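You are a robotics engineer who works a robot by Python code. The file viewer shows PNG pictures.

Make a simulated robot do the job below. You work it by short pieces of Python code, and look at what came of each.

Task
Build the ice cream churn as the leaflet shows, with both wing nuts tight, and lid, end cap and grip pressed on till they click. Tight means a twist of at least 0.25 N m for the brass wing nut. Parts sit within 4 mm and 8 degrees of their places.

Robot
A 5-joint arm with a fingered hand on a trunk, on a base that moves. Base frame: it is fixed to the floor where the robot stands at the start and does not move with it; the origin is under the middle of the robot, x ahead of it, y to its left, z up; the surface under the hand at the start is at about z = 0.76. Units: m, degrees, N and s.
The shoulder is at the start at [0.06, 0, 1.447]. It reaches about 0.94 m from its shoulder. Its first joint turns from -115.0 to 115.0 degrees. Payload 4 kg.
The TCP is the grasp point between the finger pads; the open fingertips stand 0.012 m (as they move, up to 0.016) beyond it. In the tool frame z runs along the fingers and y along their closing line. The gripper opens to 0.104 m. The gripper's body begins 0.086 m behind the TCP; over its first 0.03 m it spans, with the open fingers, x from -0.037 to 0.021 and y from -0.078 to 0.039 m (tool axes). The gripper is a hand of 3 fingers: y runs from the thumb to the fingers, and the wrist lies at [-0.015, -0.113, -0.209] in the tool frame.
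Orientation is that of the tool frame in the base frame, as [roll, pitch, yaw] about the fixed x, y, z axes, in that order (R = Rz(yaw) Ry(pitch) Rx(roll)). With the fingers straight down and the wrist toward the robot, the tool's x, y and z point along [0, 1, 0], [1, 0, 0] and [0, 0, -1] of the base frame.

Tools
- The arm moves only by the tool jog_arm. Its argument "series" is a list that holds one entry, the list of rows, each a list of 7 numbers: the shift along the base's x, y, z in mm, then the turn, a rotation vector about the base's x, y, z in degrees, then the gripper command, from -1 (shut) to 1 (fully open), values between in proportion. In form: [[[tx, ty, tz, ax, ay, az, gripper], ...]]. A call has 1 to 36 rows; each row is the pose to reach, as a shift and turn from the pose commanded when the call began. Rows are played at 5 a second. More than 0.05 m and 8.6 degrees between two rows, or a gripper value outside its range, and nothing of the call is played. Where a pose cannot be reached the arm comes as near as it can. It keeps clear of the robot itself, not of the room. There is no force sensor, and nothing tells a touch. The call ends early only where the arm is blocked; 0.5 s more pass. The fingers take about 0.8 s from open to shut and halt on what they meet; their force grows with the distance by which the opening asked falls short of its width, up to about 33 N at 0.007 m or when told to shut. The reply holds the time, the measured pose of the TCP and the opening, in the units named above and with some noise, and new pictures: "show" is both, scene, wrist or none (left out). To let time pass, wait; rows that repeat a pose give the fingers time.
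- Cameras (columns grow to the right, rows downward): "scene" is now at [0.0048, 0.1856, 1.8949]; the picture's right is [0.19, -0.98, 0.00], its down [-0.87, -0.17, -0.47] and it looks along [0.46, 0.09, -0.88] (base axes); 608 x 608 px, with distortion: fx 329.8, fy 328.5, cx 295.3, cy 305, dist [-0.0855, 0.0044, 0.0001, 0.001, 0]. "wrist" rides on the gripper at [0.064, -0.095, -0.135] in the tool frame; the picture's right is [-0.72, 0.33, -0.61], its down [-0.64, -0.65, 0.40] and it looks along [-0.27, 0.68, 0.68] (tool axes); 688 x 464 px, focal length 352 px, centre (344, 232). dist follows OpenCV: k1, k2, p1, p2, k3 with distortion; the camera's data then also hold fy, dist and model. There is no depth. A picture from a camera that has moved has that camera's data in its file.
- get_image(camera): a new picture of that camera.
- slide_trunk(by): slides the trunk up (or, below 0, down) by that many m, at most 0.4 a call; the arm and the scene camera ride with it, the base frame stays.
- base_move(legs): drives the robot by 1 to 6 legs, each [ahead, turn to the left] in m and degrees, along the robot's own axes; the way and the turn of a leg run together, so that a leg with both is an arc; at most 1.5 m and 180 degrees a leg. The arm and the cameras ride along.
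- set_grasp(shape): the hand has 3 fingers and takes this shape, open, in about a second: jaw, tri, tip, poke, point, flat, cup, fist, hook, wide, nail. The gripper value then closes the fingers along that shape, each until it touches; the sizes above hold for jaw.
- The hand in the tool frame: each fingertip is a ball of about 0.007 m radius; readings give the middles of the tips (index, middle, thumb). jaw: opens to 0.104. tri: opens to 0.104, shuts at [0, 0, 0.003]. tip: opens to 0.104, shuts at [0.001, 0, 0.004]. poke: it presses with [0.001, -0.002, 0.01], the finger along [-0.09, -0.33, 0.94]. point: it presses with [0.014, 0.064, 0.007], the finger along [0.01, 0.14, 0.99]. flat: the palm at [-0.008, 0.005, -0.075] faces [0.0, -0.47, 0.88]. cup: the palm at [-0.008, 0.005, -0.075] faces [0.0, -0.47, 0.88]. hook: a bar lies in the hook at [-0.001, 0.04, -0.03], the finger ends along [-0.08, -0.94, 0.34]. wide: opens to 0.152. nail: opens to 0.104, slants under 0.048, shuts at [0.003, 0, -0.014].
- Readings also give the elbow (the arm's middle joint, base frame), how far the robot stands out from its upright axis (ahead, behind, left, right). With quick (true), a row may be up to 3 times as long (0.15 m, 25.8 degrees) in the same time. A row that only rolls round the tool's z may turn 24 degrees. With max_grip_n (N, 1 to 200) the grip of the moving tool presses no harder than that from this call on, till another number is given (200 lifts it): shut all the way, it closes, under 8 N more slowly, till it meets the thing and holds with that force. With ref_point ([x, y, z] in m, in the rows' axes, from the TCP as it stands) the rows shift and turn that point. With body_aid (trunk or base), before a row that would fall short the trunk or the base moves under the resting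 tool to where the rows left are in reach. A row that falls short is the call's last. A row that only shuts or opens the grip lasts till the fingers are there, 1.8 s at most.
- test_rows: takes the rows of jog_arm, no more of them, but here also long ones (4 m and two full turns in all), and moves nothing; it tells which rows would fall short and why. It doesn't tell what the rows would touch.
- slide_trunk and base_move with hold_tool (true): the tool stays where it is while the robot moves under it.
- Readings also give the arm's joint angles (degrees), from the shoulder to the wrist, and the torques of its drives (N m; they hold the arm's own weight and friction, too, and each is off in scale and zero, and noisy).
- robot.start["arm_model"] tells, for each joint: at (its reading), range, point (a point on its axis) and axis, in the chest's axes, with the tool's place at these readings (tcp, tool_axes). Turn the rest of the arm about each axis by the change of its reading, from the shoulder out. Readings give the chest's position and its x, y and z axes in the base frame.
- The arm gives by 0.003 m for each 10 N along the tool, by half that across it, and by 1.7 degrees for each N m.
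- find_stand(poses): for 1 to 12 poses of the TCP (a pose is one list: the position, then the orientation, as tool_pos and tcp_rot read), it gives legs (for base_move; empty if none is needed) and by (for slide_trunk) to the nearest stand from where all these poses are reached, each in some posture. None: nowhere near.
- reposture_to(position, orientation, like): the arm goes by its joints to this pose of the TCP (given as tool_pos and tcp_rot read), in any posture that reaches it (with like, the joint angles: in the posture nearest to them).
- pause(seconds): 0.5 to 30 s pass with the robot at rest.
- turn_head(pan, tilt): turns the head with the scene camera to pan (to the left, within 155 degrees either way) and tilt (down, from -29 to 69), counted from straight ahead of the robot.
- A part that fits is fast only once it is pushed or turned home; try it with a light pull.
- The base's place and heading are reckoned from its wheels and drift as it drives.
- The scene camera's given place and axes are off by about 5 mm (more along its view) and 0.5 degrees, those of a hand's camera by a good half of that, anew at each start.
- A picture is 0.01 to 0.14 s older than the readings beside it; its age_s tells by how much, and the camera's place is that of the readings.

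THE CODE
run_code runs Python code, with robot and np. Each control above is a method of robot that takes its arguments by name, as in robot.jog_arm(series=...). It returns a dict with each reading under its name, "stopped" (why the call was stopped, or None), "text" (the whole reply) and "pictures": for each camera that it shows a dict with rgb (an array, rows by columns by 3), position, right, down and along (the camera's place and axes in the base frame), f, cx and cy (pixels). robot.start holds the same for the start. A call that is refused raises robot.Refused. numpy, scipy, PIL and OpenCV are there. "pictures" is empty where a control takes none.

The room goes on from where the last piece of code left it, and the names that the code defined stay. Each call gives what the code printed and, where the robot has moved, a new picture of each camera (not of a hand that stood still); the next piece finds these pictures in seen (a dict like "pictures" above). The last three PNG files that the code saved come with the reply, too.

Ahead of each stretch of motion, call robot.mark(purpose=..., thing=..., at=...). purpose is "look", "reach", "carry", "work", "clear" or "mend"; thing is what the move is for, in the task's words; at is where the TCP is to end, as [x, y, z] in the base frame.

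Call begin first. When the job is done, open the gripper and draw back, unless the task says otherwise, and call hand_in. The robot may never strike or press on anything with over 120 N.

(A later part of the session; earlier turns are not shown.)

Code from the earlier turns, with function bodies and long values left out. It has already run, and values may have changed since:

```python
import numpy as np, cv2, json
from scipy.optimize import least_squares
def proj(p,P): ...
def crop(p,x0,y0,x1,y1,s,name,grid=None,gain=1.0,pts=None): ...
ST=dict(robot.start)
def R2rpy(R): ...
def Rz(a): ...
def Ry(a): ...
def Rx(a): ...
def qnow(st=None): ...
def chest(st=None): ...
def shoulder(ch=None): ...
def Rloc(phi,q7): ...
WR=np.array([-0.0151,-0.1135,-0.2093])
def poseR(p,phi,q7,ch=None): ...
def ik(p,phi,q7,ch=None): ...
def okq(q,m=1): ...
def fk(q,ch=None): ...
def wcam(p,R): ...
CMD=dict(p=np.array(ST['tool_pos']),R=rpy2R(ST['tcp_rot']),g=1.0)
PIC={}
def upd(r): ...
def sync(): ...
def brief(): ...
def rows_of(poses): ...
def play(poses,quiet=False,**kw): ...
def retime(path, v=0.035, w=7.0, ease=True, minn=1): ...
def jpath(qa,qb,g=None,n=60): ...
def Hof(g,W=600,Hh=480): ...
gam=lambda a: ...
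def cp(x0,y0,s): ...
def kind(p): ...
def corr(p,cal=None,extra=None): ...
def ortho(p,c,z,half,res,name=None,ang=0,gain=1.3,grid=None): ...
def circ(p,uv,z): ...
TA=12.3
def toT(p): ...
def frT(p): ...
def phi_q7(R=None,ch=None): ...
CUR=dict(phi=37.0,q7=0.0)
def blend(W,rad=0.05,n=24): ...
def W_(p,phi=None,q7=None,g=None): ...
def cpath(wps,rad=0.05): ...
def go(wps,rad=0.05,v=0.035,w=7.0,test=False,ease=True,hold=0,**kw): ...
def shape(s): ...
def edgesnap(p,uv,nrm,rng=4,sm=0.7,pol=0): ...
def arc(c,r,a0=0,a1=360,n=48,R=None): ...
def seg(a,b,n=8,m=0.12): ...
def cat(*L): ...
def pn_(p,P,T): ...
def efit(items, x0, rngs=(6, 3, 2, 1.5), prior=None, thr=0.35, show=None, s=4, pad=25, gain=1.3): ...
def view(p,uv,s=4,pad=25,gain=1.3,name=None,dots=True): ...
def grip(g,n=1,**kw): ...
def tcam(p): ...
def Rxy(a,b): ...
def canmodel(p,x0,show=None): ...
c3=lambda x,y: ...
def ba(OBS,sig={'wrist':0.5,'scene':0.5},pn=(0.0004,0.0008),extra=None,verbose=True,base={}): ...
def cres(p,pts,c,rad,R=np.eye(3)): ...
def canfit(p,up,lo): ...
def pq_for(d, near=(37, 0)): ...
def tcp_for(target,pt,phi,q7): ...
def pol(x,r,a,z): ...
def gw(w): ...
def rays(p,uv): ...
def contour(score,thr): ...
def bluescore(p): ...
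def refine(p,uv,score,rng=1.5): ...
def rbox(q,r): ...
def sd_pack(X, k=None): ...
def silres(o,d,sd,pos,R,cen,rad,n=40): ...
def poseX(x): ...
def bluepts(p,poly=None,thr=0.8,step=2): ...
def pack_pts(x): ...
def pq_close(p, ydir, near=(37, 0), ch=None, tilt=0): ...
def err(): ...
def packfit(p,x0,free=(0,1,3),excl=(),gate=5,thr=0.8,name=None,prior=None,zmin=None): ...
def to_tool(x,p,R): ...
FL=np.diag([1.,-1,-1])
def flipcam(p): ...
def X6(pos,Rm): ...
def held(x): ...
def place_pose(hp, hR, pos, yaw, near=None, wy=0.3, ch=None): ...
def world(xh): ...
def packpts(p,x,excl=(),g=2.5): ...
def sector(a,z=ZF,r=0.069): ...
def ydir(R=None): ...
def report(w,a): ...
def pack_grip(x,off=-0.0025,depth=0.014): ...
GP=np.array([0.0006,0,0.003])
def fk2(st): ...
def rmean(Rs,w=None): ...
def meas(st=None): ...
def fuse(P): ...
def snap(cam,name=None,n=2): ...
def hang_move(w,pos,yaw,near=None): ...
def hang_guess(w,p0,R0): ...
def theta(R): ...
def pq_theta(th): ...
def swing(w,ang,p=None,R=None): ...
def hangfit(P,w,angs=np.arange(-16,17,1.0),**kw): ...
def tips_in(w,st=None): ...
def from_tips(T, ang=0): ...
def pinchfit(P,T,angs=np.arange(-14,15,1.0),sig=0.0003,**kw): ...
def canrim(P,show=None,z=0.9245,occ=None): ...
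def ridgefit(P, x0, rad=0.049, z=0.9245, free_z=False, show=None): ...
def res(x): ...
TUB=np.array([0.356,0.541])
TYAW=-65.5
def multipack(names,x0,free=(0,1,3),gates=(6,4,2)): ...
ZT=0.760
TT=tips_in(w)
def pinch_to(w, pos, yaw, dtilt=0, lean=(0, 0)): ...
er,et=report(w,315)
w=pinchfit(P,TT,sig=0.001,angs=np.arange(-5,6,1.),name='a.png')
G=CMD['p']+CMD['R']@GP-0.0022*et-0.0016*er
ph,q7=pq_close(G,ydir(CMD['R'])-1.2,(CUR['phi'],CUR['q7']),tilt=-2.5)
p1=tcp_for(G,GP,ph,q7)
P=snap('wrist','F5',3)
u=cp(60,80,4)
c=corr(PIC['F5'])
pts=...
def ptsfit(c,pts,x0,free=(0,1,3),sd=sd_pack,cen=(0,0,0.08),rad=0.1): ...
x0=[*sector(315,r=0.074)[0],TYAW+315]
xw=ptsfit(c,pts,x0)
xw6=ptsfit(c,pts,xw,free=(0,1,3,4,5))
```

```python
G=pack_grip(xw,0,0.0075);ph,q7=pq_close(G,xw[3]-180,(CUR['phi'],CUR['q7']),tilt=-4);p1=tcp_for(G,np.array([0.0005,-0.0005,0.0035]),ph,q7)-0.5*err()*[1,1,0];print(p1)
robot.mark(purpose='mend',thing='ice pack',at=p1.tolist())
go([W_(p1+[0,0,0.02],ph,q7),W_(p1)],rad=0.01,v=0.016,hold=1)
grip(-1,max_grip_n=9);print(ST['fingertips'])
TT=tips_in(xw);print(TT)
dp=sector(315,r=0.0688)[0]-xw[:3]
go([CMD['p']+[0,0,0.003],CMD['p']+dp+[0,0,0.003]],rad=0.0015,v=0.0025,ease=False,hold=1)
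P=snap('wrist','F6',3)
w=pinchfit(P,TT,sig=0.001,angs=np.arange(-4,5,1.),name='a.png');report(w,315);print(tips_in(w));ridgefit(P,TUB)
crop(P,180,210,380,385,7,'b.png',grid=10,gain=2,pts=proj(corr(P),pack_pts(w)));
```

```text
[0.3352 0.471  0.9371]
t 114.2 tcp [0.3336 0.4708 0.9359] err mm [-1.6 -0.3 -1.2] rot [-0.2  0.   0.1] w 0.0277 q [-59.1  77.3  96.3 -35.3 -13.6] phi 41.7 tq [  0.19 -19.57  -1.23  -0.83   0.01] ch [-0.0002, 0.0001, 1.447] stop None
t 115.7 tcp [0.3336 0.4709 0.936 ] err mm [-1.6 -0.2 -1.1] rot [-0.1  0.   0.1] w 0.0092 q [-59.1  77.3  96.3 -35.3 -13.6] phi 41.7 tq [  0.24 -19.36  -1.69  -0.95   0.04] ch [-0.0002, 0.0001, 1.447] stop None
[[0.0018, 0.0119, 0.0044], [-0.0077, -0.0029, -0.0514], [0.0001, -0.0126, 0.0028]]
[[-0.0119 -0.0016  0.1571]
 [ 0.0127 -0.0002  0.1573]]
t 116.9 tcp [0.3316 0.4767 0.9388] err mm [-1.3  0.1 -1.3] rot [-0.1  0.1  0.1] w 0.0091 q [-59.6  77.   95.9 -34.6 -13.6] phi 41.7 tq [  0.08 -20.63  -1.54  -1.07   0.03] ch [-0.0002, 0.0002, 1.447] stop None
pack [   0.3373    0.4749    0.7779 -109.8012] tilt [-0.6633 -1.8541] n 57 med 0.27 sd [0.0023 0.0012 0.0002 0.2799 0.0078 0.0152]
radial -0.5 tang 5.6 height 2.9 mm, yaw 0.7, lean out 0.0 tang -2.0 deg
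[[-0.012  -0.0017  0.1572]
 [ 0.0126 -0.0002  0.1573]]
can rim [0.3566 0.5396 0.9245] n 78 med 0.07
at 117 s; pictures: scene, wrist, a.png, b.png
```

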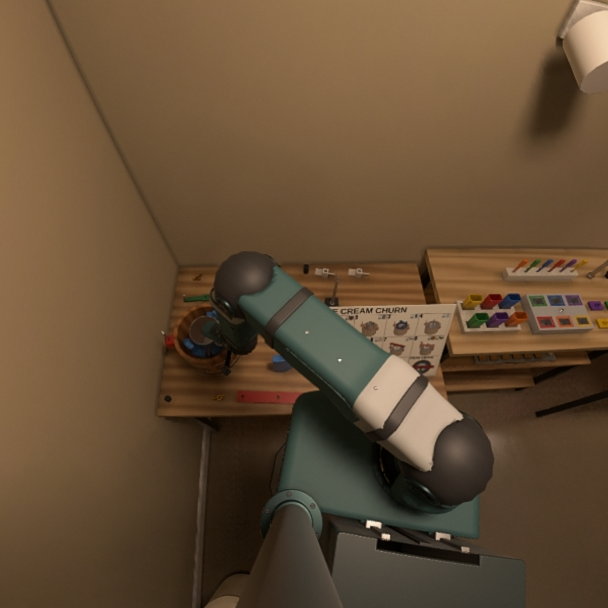

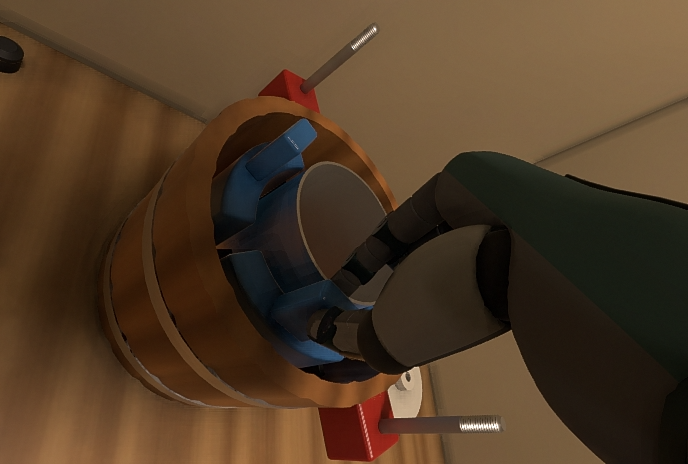

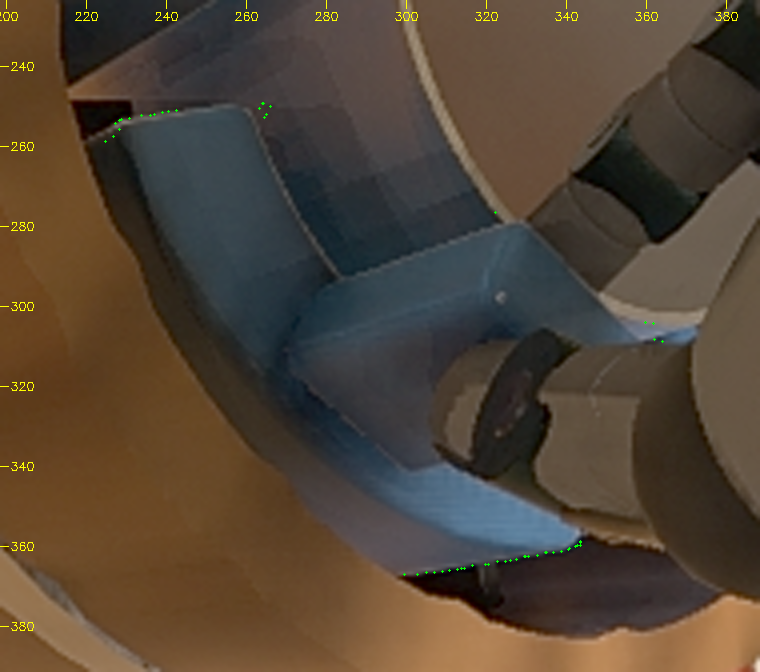

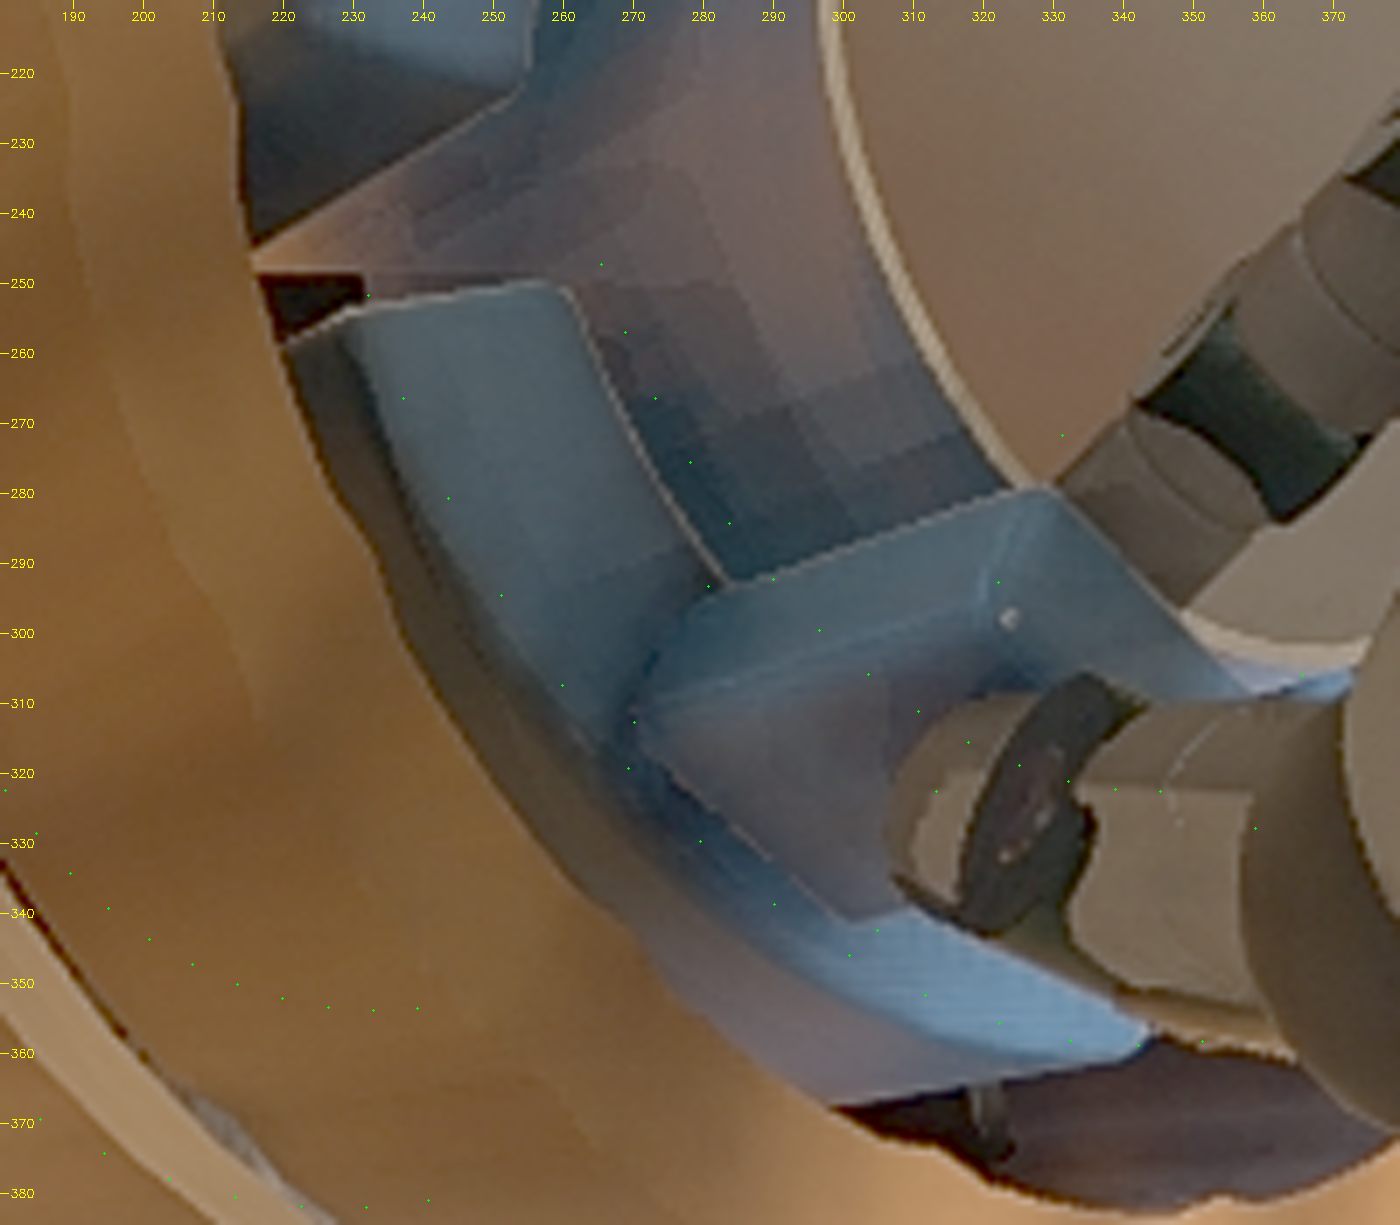

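```python
u=cp(180,210,7);c=corr(PIC['F6'])
pts=np.array([u(*q) for q in[(290,343),(320,325),(400,302),(470,291),(540,283),(575,298),(605,365),(645,460),(700,545),(760,574),(880,533),(1000,493),(1035,486),(1080,522),(1150,598),(1220,672),(850,1103),(930,1090),(1020,1076),(1100,1063),(1140,1045)]])
w=ptsfit(c,pts,[*sector(315,0.778)[0],TYAW+315],free=range(6));report(w,315);print(tips_in(w))
w2=ptsfit(c,pts,[*sector(315,0.7778)[0],TYAW+315],free=(0,1,3,4,5));report(w2,315);print(tips_in(w2))
w3=ptsfit(c,pts,[*sector(315,0.7778)[0],TYAW+315],free=(0,1,3));report(w3,315)
```

```text
[-0.1  0.1 -0.2  0.  -0.1 -0.4  0.4 -0.1  0.2  0.5  0.2 -0.2 -0.3  0.3  0.  -0.1  0.   0.   0.1  0.1 -0.1]
radial -1.0 tang 0.7 height -0.5 mm, yaw 0.5, lean out 0.5 tang 0.1 deg
[[-0.0129 -0.0025  0.1604]
 [ 0.0117 -0.0008  0.1608]]
[-0.1 -0.1  0.  -0.  -0.5 -0.   0.6 -0.2 -0.2  0.8  0.3 -0.3  0.   0.6 -0.2 -0.8  0.2  0.1  0.1  0.  -1.4]
radial -3.0 tang 3.3 height 2.8 mm, yaw 1.5, lean out 2.2 tang -1.6 deg
[[-0.0156 -0.0003  0.1567]
 [ 0.009   0.001   0.1578]]
[-0.3 -0.1  0.   0.  -0.4  0.6  1.2  0.4  0.4  1.   0.5 -0.1 -0.8 -1.3 -1.8 -2.1 -0.4 -0.2 -0.1  0.1 -1.3]
radial 2.3 tang -0.3 height 2.8 mm, yaw 1.9, lean out 0.0 tang 0.0 deg
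at 117 s; pictures: none, as the robot has not moved
```

```python
go([CMD['p']+[0,0,-0.002]],ease=False,hold=1)
robot.mark(purpose='clear',thing='ice pack',at=[0.333,0.476,0.99])
grip(gw(0.03),quiet=True)
go([CMD['p']+[0,0,0.055]],v=0.025)
P=snap('wrist','F7',3);ridgefit(P,TUB)
crop(P,160,240,320,390,8,'b.png',grid=10,gain=2,pts=proj(corr(P),pack_pts([*sector(315,0.774)[0],TYAW+315])));
```

```text
t 117.8 tcp [0.3328 0.4755 0.9377] err mm [-0.1 -1.1 -0.4] rot [-0.2  0.1  0. ] w 0.0091 q [-59.5  77.2  95.7 -34.7 -13.6] phi 41.8 tq [  0.24 -19.95  -2.1   -1.04   0.03] ch [-0.0001, 0.0002, 1.447] stop None
t 120.3 tcp [0.3314 0.4762 0.9924] err mm [-1.5 -0.5 -0.6] rot [-0.1  0.1  0. ] w 0.0297 q [-59.6  68.2 103.1 -33.  -13.6] phi 41.7 tq [  0.15 -18.43  -1.65  -0.71   0.03] ch [-0.0003, 0.0, 1.447] stop None
can rim [0.3557 0.5399 0.9245] n 111 med 0.26
at 120 s; pictures: scene, wrist, b.png
```

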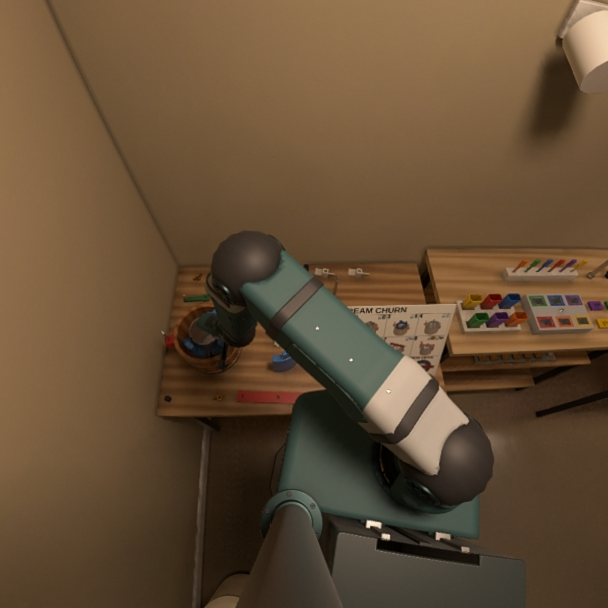

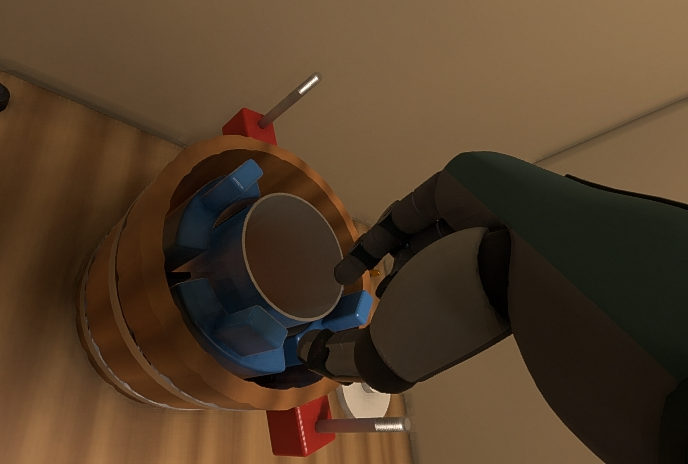

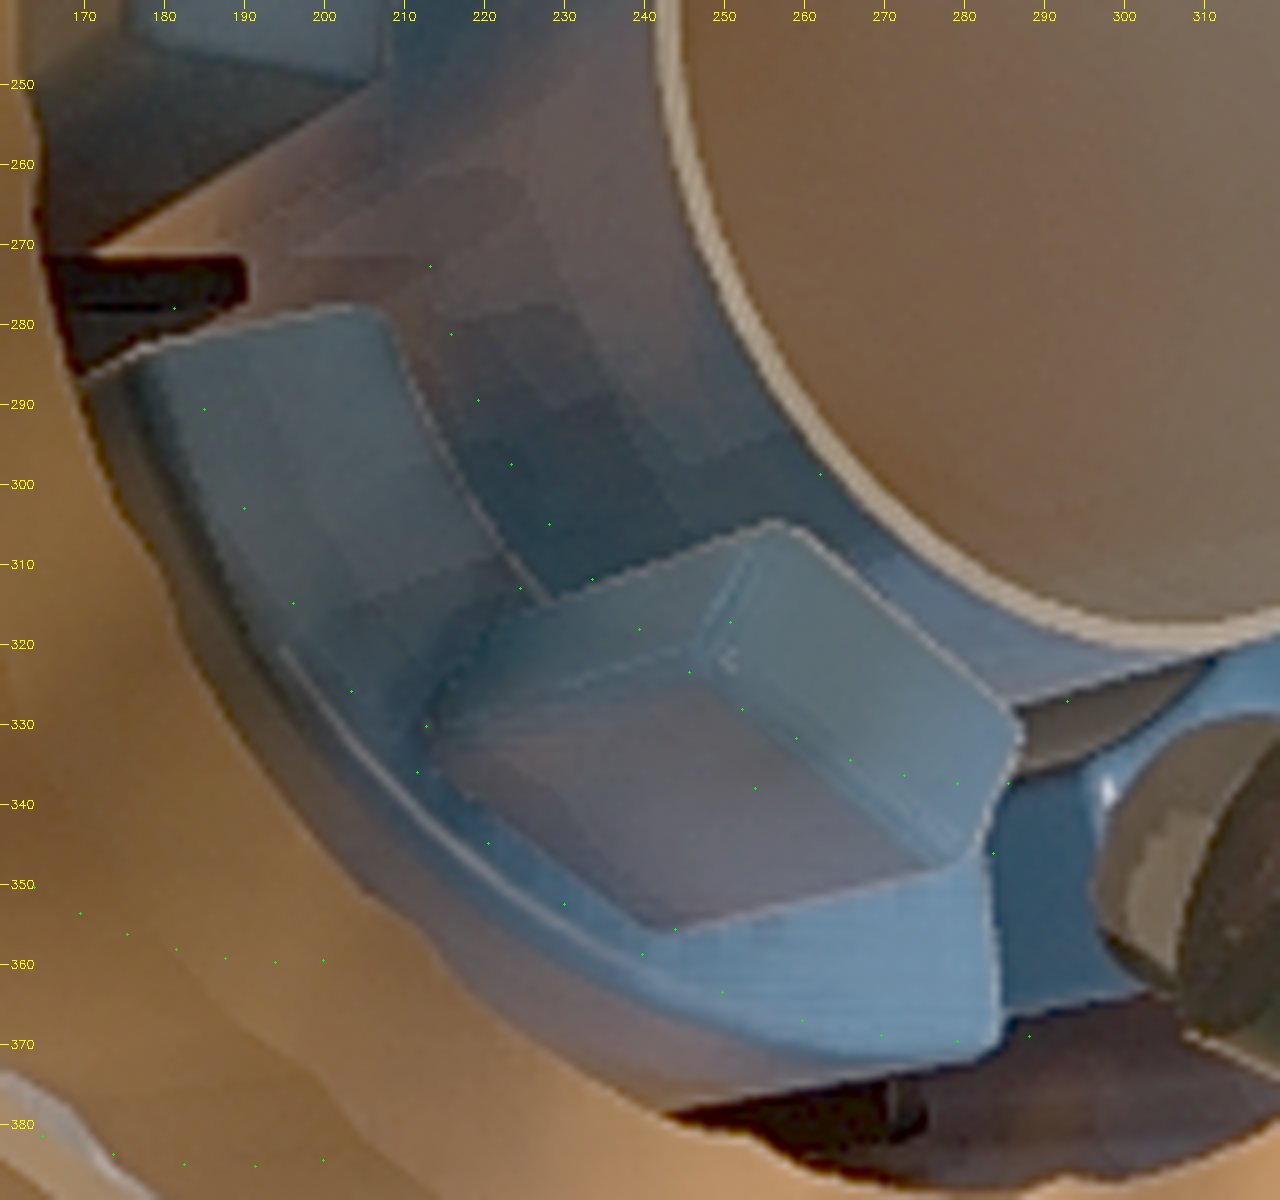

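```python
u=cp(160,240,8);c=corr(PIC['F7'])
pts=np.array([u(*q) for q in[(85,378),(125,355),(200,333),(280,315),(350,305),(388,325),(420,400),(465,490),(525,575),(590,592),(680,556),(750,527),(780,520),(830,552),(920,630),(995,697),(1022,735),(990,880),(998,990),(960,1064),(860,1080),(760,1097),(690,1108)]])
w=ptsfit(c,pts,[*sector(315,0.774)[0],TYAW+315],free=range(6));report(w,315)
w=ptsfit(c,pts,[*sector(315,0.774)[0],TYAW+315],free=(0,1,2,3));report(w,315)
w=ptsfit(c,pts,[*sector(315,0.774)[0],TYAW+315]);report(w,315)
ridgefit(PIC['F7'],TUB,free_z=True);ridgefit(PIC['F6'],TUB,free_z=True);ridgefit(PIC['F5'],TUB,free_z=True)
print(proj(c,pol([*TUB,TYAW],0.0567,270,0.8694)),u(246,279))
xd=packfit(c,[*sector(225,0.774)[0],156.4],gate=4);report(xd,225)
```

```text
[-0.1 -0.1  0.1  0.3 -0.1 -0.3  0.1 -0.   0.1 -0.3 -0.1  0.2 -0.1  0.2  0.2  0.  -0.3  0.2 -0.1  0.2  0.  -0.  -0.2]
radial 3.2 tang 0.0 height -1.2 mm, yaw 1.2, lean out -0.0 tang -0.3 deg
[-0.2 -0.2 -0.   0.2 -0.2 -0.4  0.1 -0.   0.1 -0.2  0.1  0.4  0.1  0.1  0.2  0.  -0.4  0.3  0.   0.2  0.1  0.1 -0. ]
radial 3.3 tang -0.7 height -1.0 mm, yaw 1.2, lean out 0.0 tang 0.0 deg
[-0.2 -0.2 -0.   0.2 -0.2 -0.4  0.1 -0.   0.1 -0.2  0.1  0.4  0.1  0.1  0.2  0.  -0.4  0.3  0.   0.2  0.1  0.1 -0. ]
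radial 3.2 tang -0.7 height -1.0 mm, yaw 1.2, lean out 0.0 tang 0.0 deg
can rim [0.3563 0.5405 0.9235] n 111 med 0.08
can rim [0.3567 0.5398 0.9243] n 77 med 0.05
can rim [0.3564 0.5404 0.9246] n 112 med 0.03
[[191.4084 274.4673]] (190.25, 274.375)
pack [  0.2919   0.5657   0.774  155.365 ] tilt [0. 0.] n 136 med 0.25 sd [0.0003 0.0005 0.258 ]
radial -0.3 tang -0.7 height -1.0 mm, yaw -4.1, lean out 0.0 tang 0.0 deg
at 120 s; pictures: none, as the robot has not moved
```

```python
def hand_spheres(w):
    h=w/2+0.007;L=[]
    def cap(a,ra,b,rb,n=4):
        for t in np.linspace(0,1,n): L.append([*(np.array(a)+(np.array(b)-a)*t),ra+(rb-ra)*t])
    cap([0,h,0.003],0.008,[-0.003,0.022+0.6*h,-0.045],0.014);cap([-0.003,0.022+0.6*h,-0.045],0.014,[-0.005,0.02,-0.09],0.024)
    cap([0,-h,0.002],0.009,[0,-0.028-0.45*h,-0.05],0.016);cap([0,-0.028-0.45*h,-0.05],0.016,[-0.005,-0.052,-0.10],0.027)
    cap([-0.008,-0.005,-0.11],0.036,[-0.012,-0.06,-0.145],0.046,3);cap([-0.012,-0.06,-0.145],0.046,WR,0.055,3)
    cap([0.064,-0.095,-0.135],0.02,[0.07,-0.11,-0.15],0.022,2);cap([0.064,-0.1,-0.14],0.012,[0.02,-0.075,-0.15],0.012,3)
    return np.array(L)
def sd_seg(X,a,b):
    a=np.array(a);b=np.array(b);t=np.clip((X-a)@(b-a)/((b-a)@(b-a)),0,1);return np.linalg.norm(X-a-t[:,None]*(b-a),axis=1)
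def sd_cyl(X,c,r,z):
    q=np.c_[np.linalg.norm(X[:,:2]-c[:2],axis=1)-r,X[:,2]-z];return rbox(q,0)
LA=np.array([0.309,0.1595,0.762]);LB=np.array([0.4575,0.1935,1.025]);LE=frT([0,-1,0])
def sd_leaf(X):
    v=(LB-LA);l=np.linalg.norm(v);v=v/l;n=np.cross(LE,v);D=X-LA
    return rbox(np.c_[np.abs(D@v-l/2)-l/2,np.abs(D@LE-0.21)-0.21,np.abs(D@n)-0.004],0)
OBST={'left wall':lambda X:0.645-(X@Rz(TA))[:,1],'back wall':lambda X:0.838-(X@Rz(TA))[:,0],'table':lambda X:np.maximum(X[:,2]-ZT,0.222-(X@Rz(TA))[:,0]),'leaflet':sd_leaf,
 'tub':lambda X:np.minimum(sd_cyl(X,TUB,0.106,0.91),sd_cyl(X,TUB,0.077,0.94)),
 'stud R':lambda X:np.minimum(sd_seg(X,pol([*TUB,TYAW],0.12,0,0.88),pol([*TUB,TYAW],0.12,0,0.979))-0.004,sd_seg(X,pol([*TUB,TYAW],0.12,0,0.885),pol([*TUB,TYAW],0.12,0,0.895))-0.022),
 'stud L':lambda X:np.minimum(sd_seg(X,pol([*TUB,TYAW],0.12,180,0.88),pol([*TUB,TYAW],0.12,180,0.979))-0.004,sd_seg(X,pol([*TUB,TYAW],0.12,180,0.885),pol([*TUB,TYAW],0.12,180,0.895))-0.022),
 'shaft':lambda X:sd_seg(X,[0.606,0.1515,0.76],[0.606,0.1515,0.978])-0.005}
W2B=lambda X:X     # base frame to the frame of the table's map (they differ once the base has drifted)
def clearance(rows,extra=None,ch=None,show=True):
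    best={}
    for i,(p,R,g) in enumerate(rows):
        Sx=hand_spheres((g+1)/2*0.104)
        if extra is not None: Sx=np.vstack([Sx,extra])
        X=Sx[:,:3]@R.T+p;r=Sx[:,3];wr=p+R@WR;s=shoulder(ch);v=wr-s;D=np.linalg.norm(v);up=np.cross(np.cross(v,[0,0,1]),v);up/=np.linalg.norm(up)
        a=(0.34135**2-0.35659**2+D*D)/(2*D);el=s+v/D*a+up*np.sqrt(max(0.34135**2-a*a,0))
        X=np.vstack([X,[wr+(el-wr)*t for t in np.linspace(0.15,1,7)]]);r=np.r_[r,np.linspace(0.058,0.075,7)]
        for k,f in OBST.items():
            d=f(W2B(X))-r;j=d.argmin()
            if k not in best or d[j]<best[k][0]: best[k]=(d[j],i,j)
    if show: print({k:(int(round(v[0]*1e3)),v[1],int(v[2])) for k,v in best.items() if v[0]<0.06})
    return best
def plan(wps,rad=0.05,v=0.035,w=7.0,extra=None,test=True):
    path,end=cpath(wps,rad);rows=retime(path,v,w);clearance(rows,extra)
    if test: print(len(rows),'rows;',robot.test_rows(series=[rows_of(rows[:36])])['text'].split('\n')[0][:300])
    return rows
xA=multipack(['W0','L1'],[0.3358,0.269,ZT,217.6])
G=pack_grip(xA,0,0.009);ph,q7=pq_close(G,xA[3],(-37,-170),tilt=-3);print(ph,q7)
q7=max(q7,-170.5);p1=tcp_for(G,GP,ph,q7);print(p1,ydir(poseR(p1,ph,q7)[0]),ik(p1,ph,q7))
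wpsA=[W_([0.32,0.44,1.07],25,-30),W_([0.315,0.33,1.08],-10,-130),W_(p1+[0,0,0.09],ph,q7),W_(p1+[0,0,0.03])]
rows=plan(wpsA,rad=0.04,w=8)
clearance([(p1,poseR(p1,ph,q7)[0],-0.4)]);
```

```text
[  0.335    0.2693   0.76   217.5793   0.       0.    ] [251, 137] med 0.20
-40.73472702268132 -167.27088196334668
[0.3345 0.2702 0.9199] -142.27422426203537 [ -47.8697   86.5885   70.253    63.8932 -167.2709]
{'tub': (53, 0, 0)}
24 rows; every row is in reach
{}
at 120 s; pictures: scene, wrist
```

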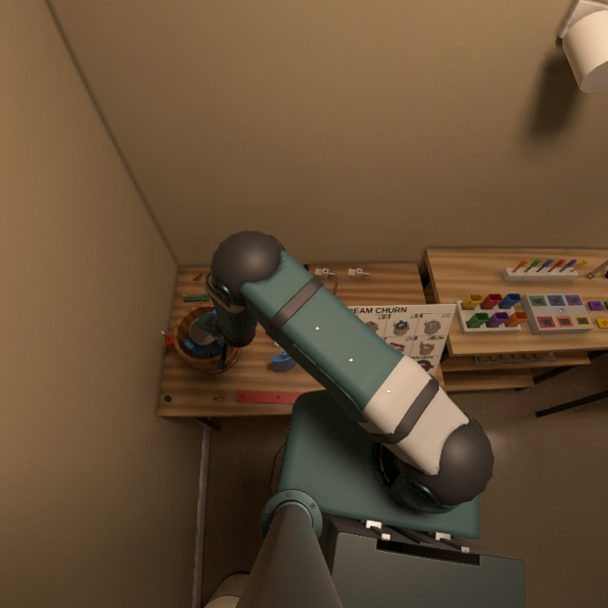

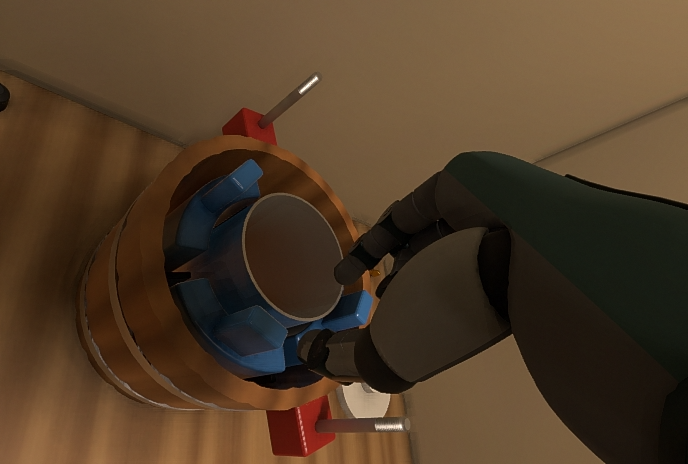

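```python
robot.mark(purpose='reach',thing='ice pack',at=p1.tolist())
go(wpsA,rad=0.04,w=8,hold=1)
P=snap('wrist','G1',3);snap('scene','S6',4)
xA1=packfit(corr(P),xA,gate=6,name='a.png');xA2=packfit(corr(P),xA1,free=(0,1,2,3),gate=3)
crop(P,0,0,688,464,2,'b.png',grid=20,gain=1.5);
```

```text
t 125.6 tcp [0.3336 0.2698 0.9502] err mm [-0.8 -0.4  0.3] rot [-0.   0.   0.1] w 0.0297 q [ -47.9   81.4   75.6   63.7 -167.3] phi -40.7 tq [ -0.1  -19.64  -1.22   0.51   0.03] ch [-0.0001, -0.0001, 1.4471] stop None
pack [  0.3373   0.2695   0.76   217.7857] tilt [0. 0.] n 232 med 0.14 sd [0.0001 0.0001 0.1918]
pack [  0.3363   0.2693   0.7572 217.1062] tilt [0. 0.] n 267 med 0.27 sd [0.0002 0.0001 0.0005 0.228 ]
at 126 s; pictures: scene, wrist, a.png, b.png
```

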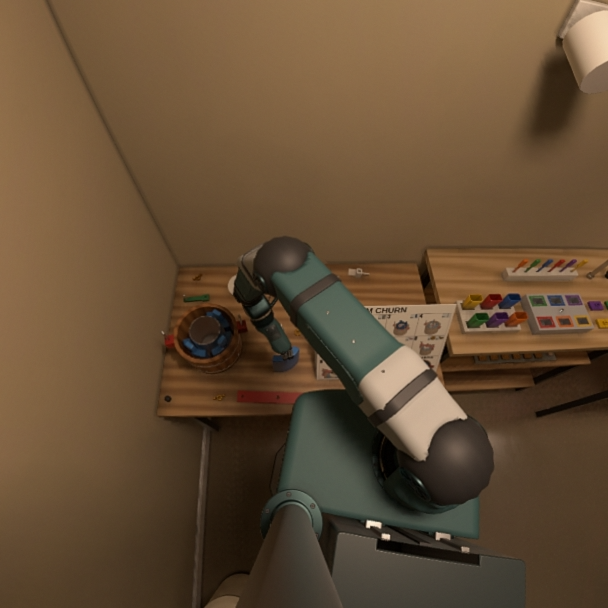

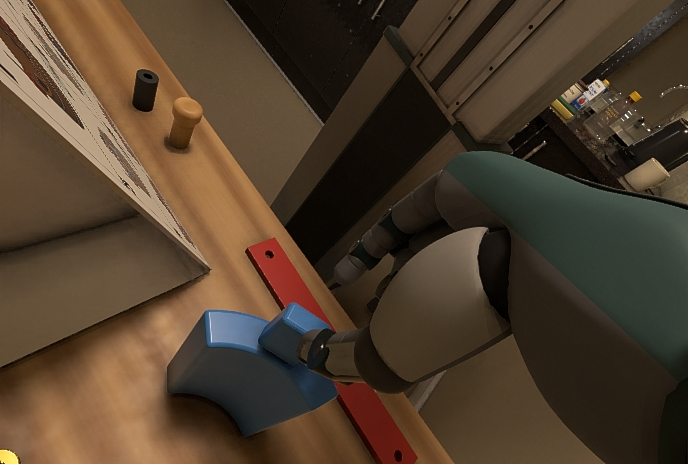

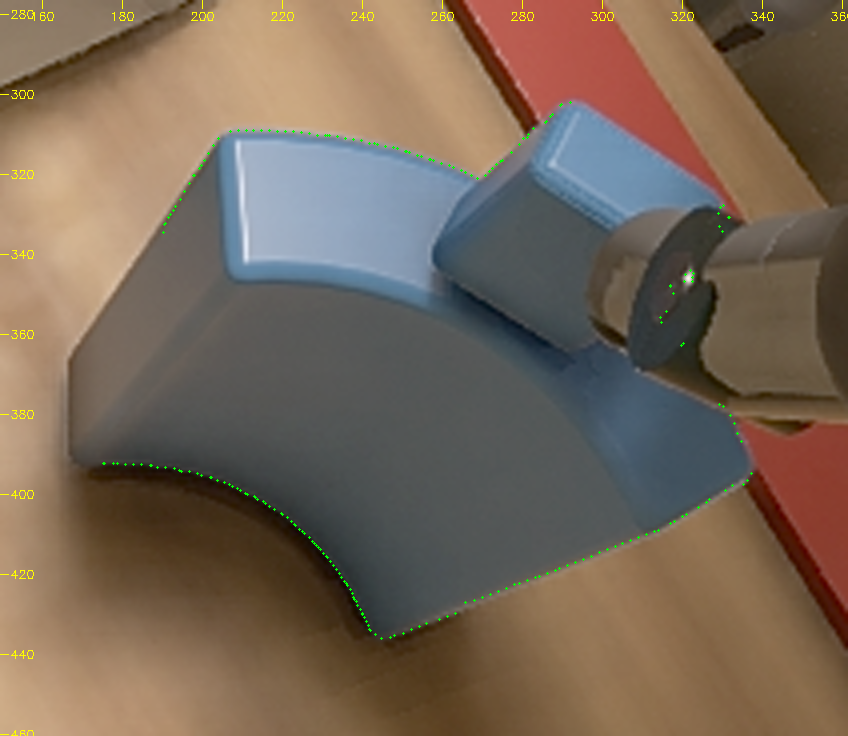

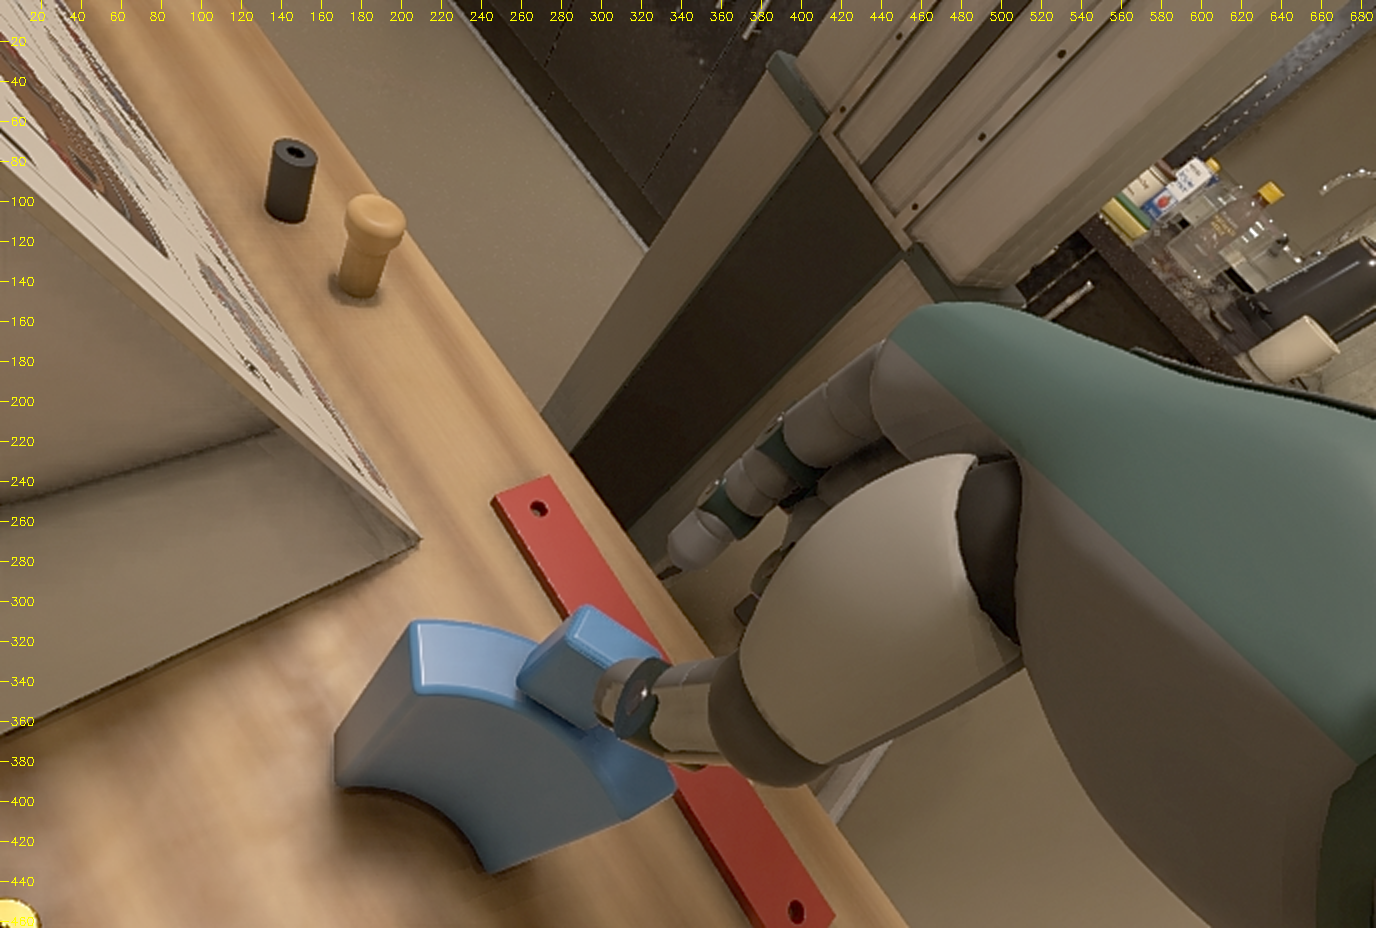

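```python
xA=np.array([0.3362,0.2693,0.759,217.5,0,0])
R=CMD['R'];G=pack_grip(xA,0,0.0105)+0.002*R[:,0]*[1,1,0];p1=tcp_for(G,np.array([0.0005,-0.0003,0.0035]),CUR['phi'],CUR['q7'])-0.6*err()
go([p1],v=0.012,hold=1)
p,R=meas();print('grip point in tool',R.T@(G-p))
grip(-1,max_grip_n=30);print(ST['fingertips'],tips_in(xA))
robot.mark(purpose='carry',thing='ice pack',at=[0.380,0.606,0.935])
go([CMD['p']+[0,0,0.03],W_(CMD['p']+[-0.02,0.02,0.075],-20,-163)],rad=0.015,v=0.018,w=3.5,hold=1);print(ST['fingertips'])
P=snap('wrist','G2',2)
pos,Rm=to_tool(xA,p,R);xh0=X6(FL@pos,FL@Rm);print(xh0[:4],np.degrees(xh0[4:]))
xh=packfit(flipcam(P),xh0,free=range(6),gate=14,name='a.png');w=world(xh);TT=tips_in(w);print(TT)
```

```text
t 127.0 tcp [0.3372 0.2679 0.9179] err mm [-0.  -0.8  0.1] rot [-0.1  0.   0.1] w 0.0297 q [ -47.4   87.    69.8   64.  -167.3] phi -40.8 tq [  0.15 -19.75  -1.16   0.45   0.02] ch [-0.0002, -0.0001, 1.447] stop None
grip point in tool [-0.0002 -0.0003  0.0033]
t 128.7 tcp [0.3373 0.2684 0.9178] err mm [ 0.  -0.3  0. ] rot [-0.  -0.   0.1] w 0.0058 q [ -47.5   87.    69.7   64.  -167.3] phi -40.7 tq [  0.3  -20.08  -1.82   0.67  -0.02] ch [-0.0001, -0.0001, 1.447] stop None
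[[0.0014, 0.0098, 0.004], [-0.0097, -0.0037, -0.0533], [0.0004, -0.0121, 0.0034]] [[ 0.0097  0.0033  0.1555]
 [-0.0122  0.0023  0.1548]]
t 131.3 tcp [0.317  0.2879 0.9926] err mm [-0.3 -0.8 -0.2] rot [ 0.1 -0.1  0.2] w 0.0052 q [ -52.    64.2  102.8   32.9 -163.1] phi -19.9 tq [  0.54 -18.35  -1.47   0.33  -0.01] ch [0.0, 0.0, 1.447] stop None
[[0.0014, 0.0098, 0.004], [-0.0093, -0.0034, -0.0591], [-0.0011, -0.013, 0.0025]]
[ -0.0247   0.0086  -0.1567 -90.0864] [3.0749 8.3134]
pack [ -0.0213  -0.0007  -0.1578 -86.0328] tilt [-0.9406  7.4034] n 289 med 0.33 sd [0.0002 0.0002 0.0004 0.2201 0.0017 0.0018]
[[ 0.0118  0.0019  0.1553]
 [-0.0111  0.0008  0.1568]]
at 131 s; pictures: scene, wrist, a.png
```

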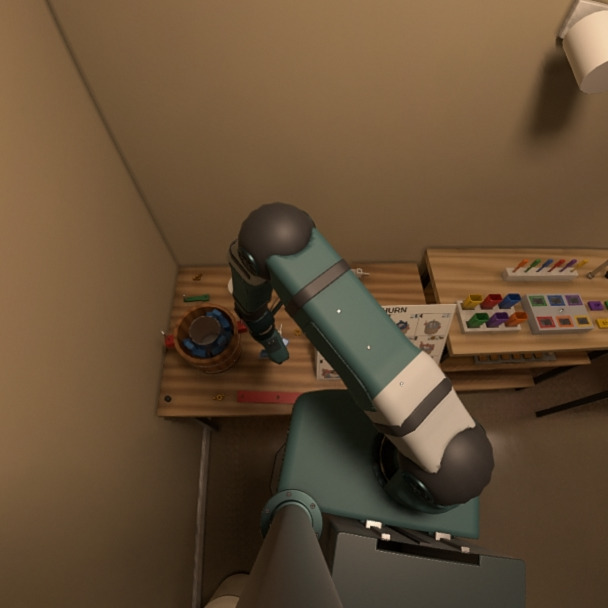

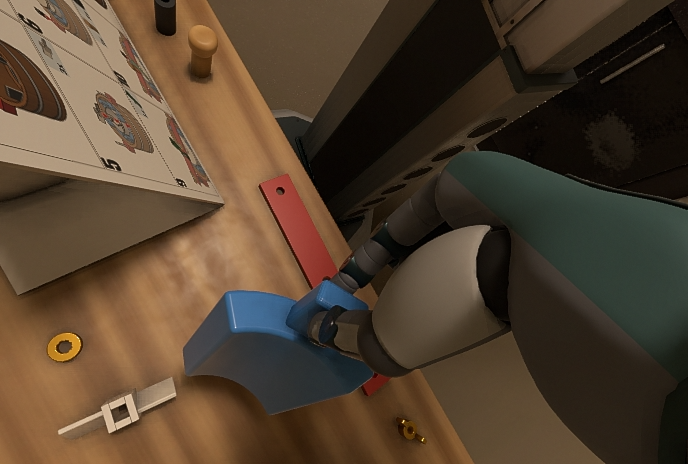

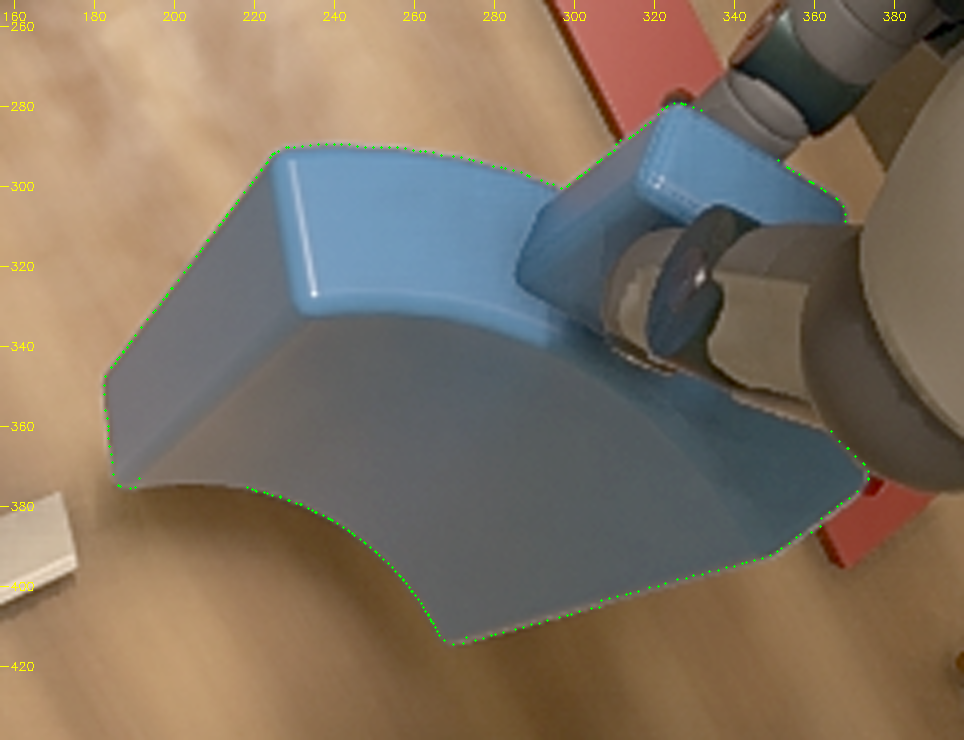

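```python
hp,hR=held(xh);EX=np.c_[(np.array([[0.069*(np.cos(a)-1),0.069*np.sin(a),z] for a in np.radians([-30,-15,0,15,30]) for z in(0.012,0.045,0.08,0.113)]))@hR.T+hp,np.full(20,0.016)]
G=np.array([*sector(135,r=0.070)[0][:2],1.097]);ph,q7=pq_close(G,TYAW+135-2,(37,0),tilt=-2);p1=tcp_for(G,GP,ph,q7);print(ph,q7,p1)
wps=[W_([0.28,0.33,1.09],-7,-145),W_([0.28,0.35,1.12],7,-35),W_([0.30,0.43,1.135],30,-14),W_(p1+[0,0,0.035],ph,q7),W_(p1)]
rows=plan(wps,rad=[0.02,0.008,0.04,0.025],v=0.025,w=5.5,extra=EX)
go(wps,rad=[0.02,0.008,0.04,0.025],v=0.025,w=5.5,hold=3)
print(ST['fingertips'])
P=snap('wrist','G3',2)
w=pinchfit(P,TT,sig=0.002,name='a.png');er,et=report(w,135);print(tips_in(w));ridgefit(P,TUB)
crop(P,60,160,420,464,4,'b.png',grid=20,gain=2,pts=proj(corr(P),np.vstack([pack_pts(w),arc([*TUB,0.9245],0.05)[0],arc([*TUB,0.9095],0.0935)[0]])));
```

```text
39.26261135348009 -7.769142988545604 [0.3808 0.6063 1.1   ]
{'tub': (-7, 39, 43), 'stud R': (14, 32, 27)}
40 rows; every row is in reach
t 141.8 tcp [0.3801 0.6068 1.0996] err mm [-0.7  0.5 -0.5] rot [-0.1  0.2 -0.1] w 0.0039 q [-61.3  63.6  79.1  -1.8  -7.5] phi 39.1 tq [ -0.06 -23.71  -5.25  -1.13   0.12] ch [0.0001, 0.0012, 1.4475] stop None
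[[0.0017, 0.003, 0.0022], [-0.0093, -0.0034, -0.0591], [0.0235, -0.0001, -0.0027]]
pack [  0.3583   0.6223   0.9431 -10.7557] tilt [4.4134 3.733 ] n 311 med 0.16 sd [0.0001 0.0002 0.0003 0.1522 0.0015 0.0016]
radial 8.0 tang 26.3 height 168.1 mm, yaw -80.3, lean out -2.8 tang -5.0 deg
[[ 0.0113  0.002   0.1558]
 [-0.0112  0.0036  0.1569]]
can rim [0.3571 0.5408 0.9245] n 41 med 0.19
at 142 s; pictures: scene, wrist, a.png, b.png
```

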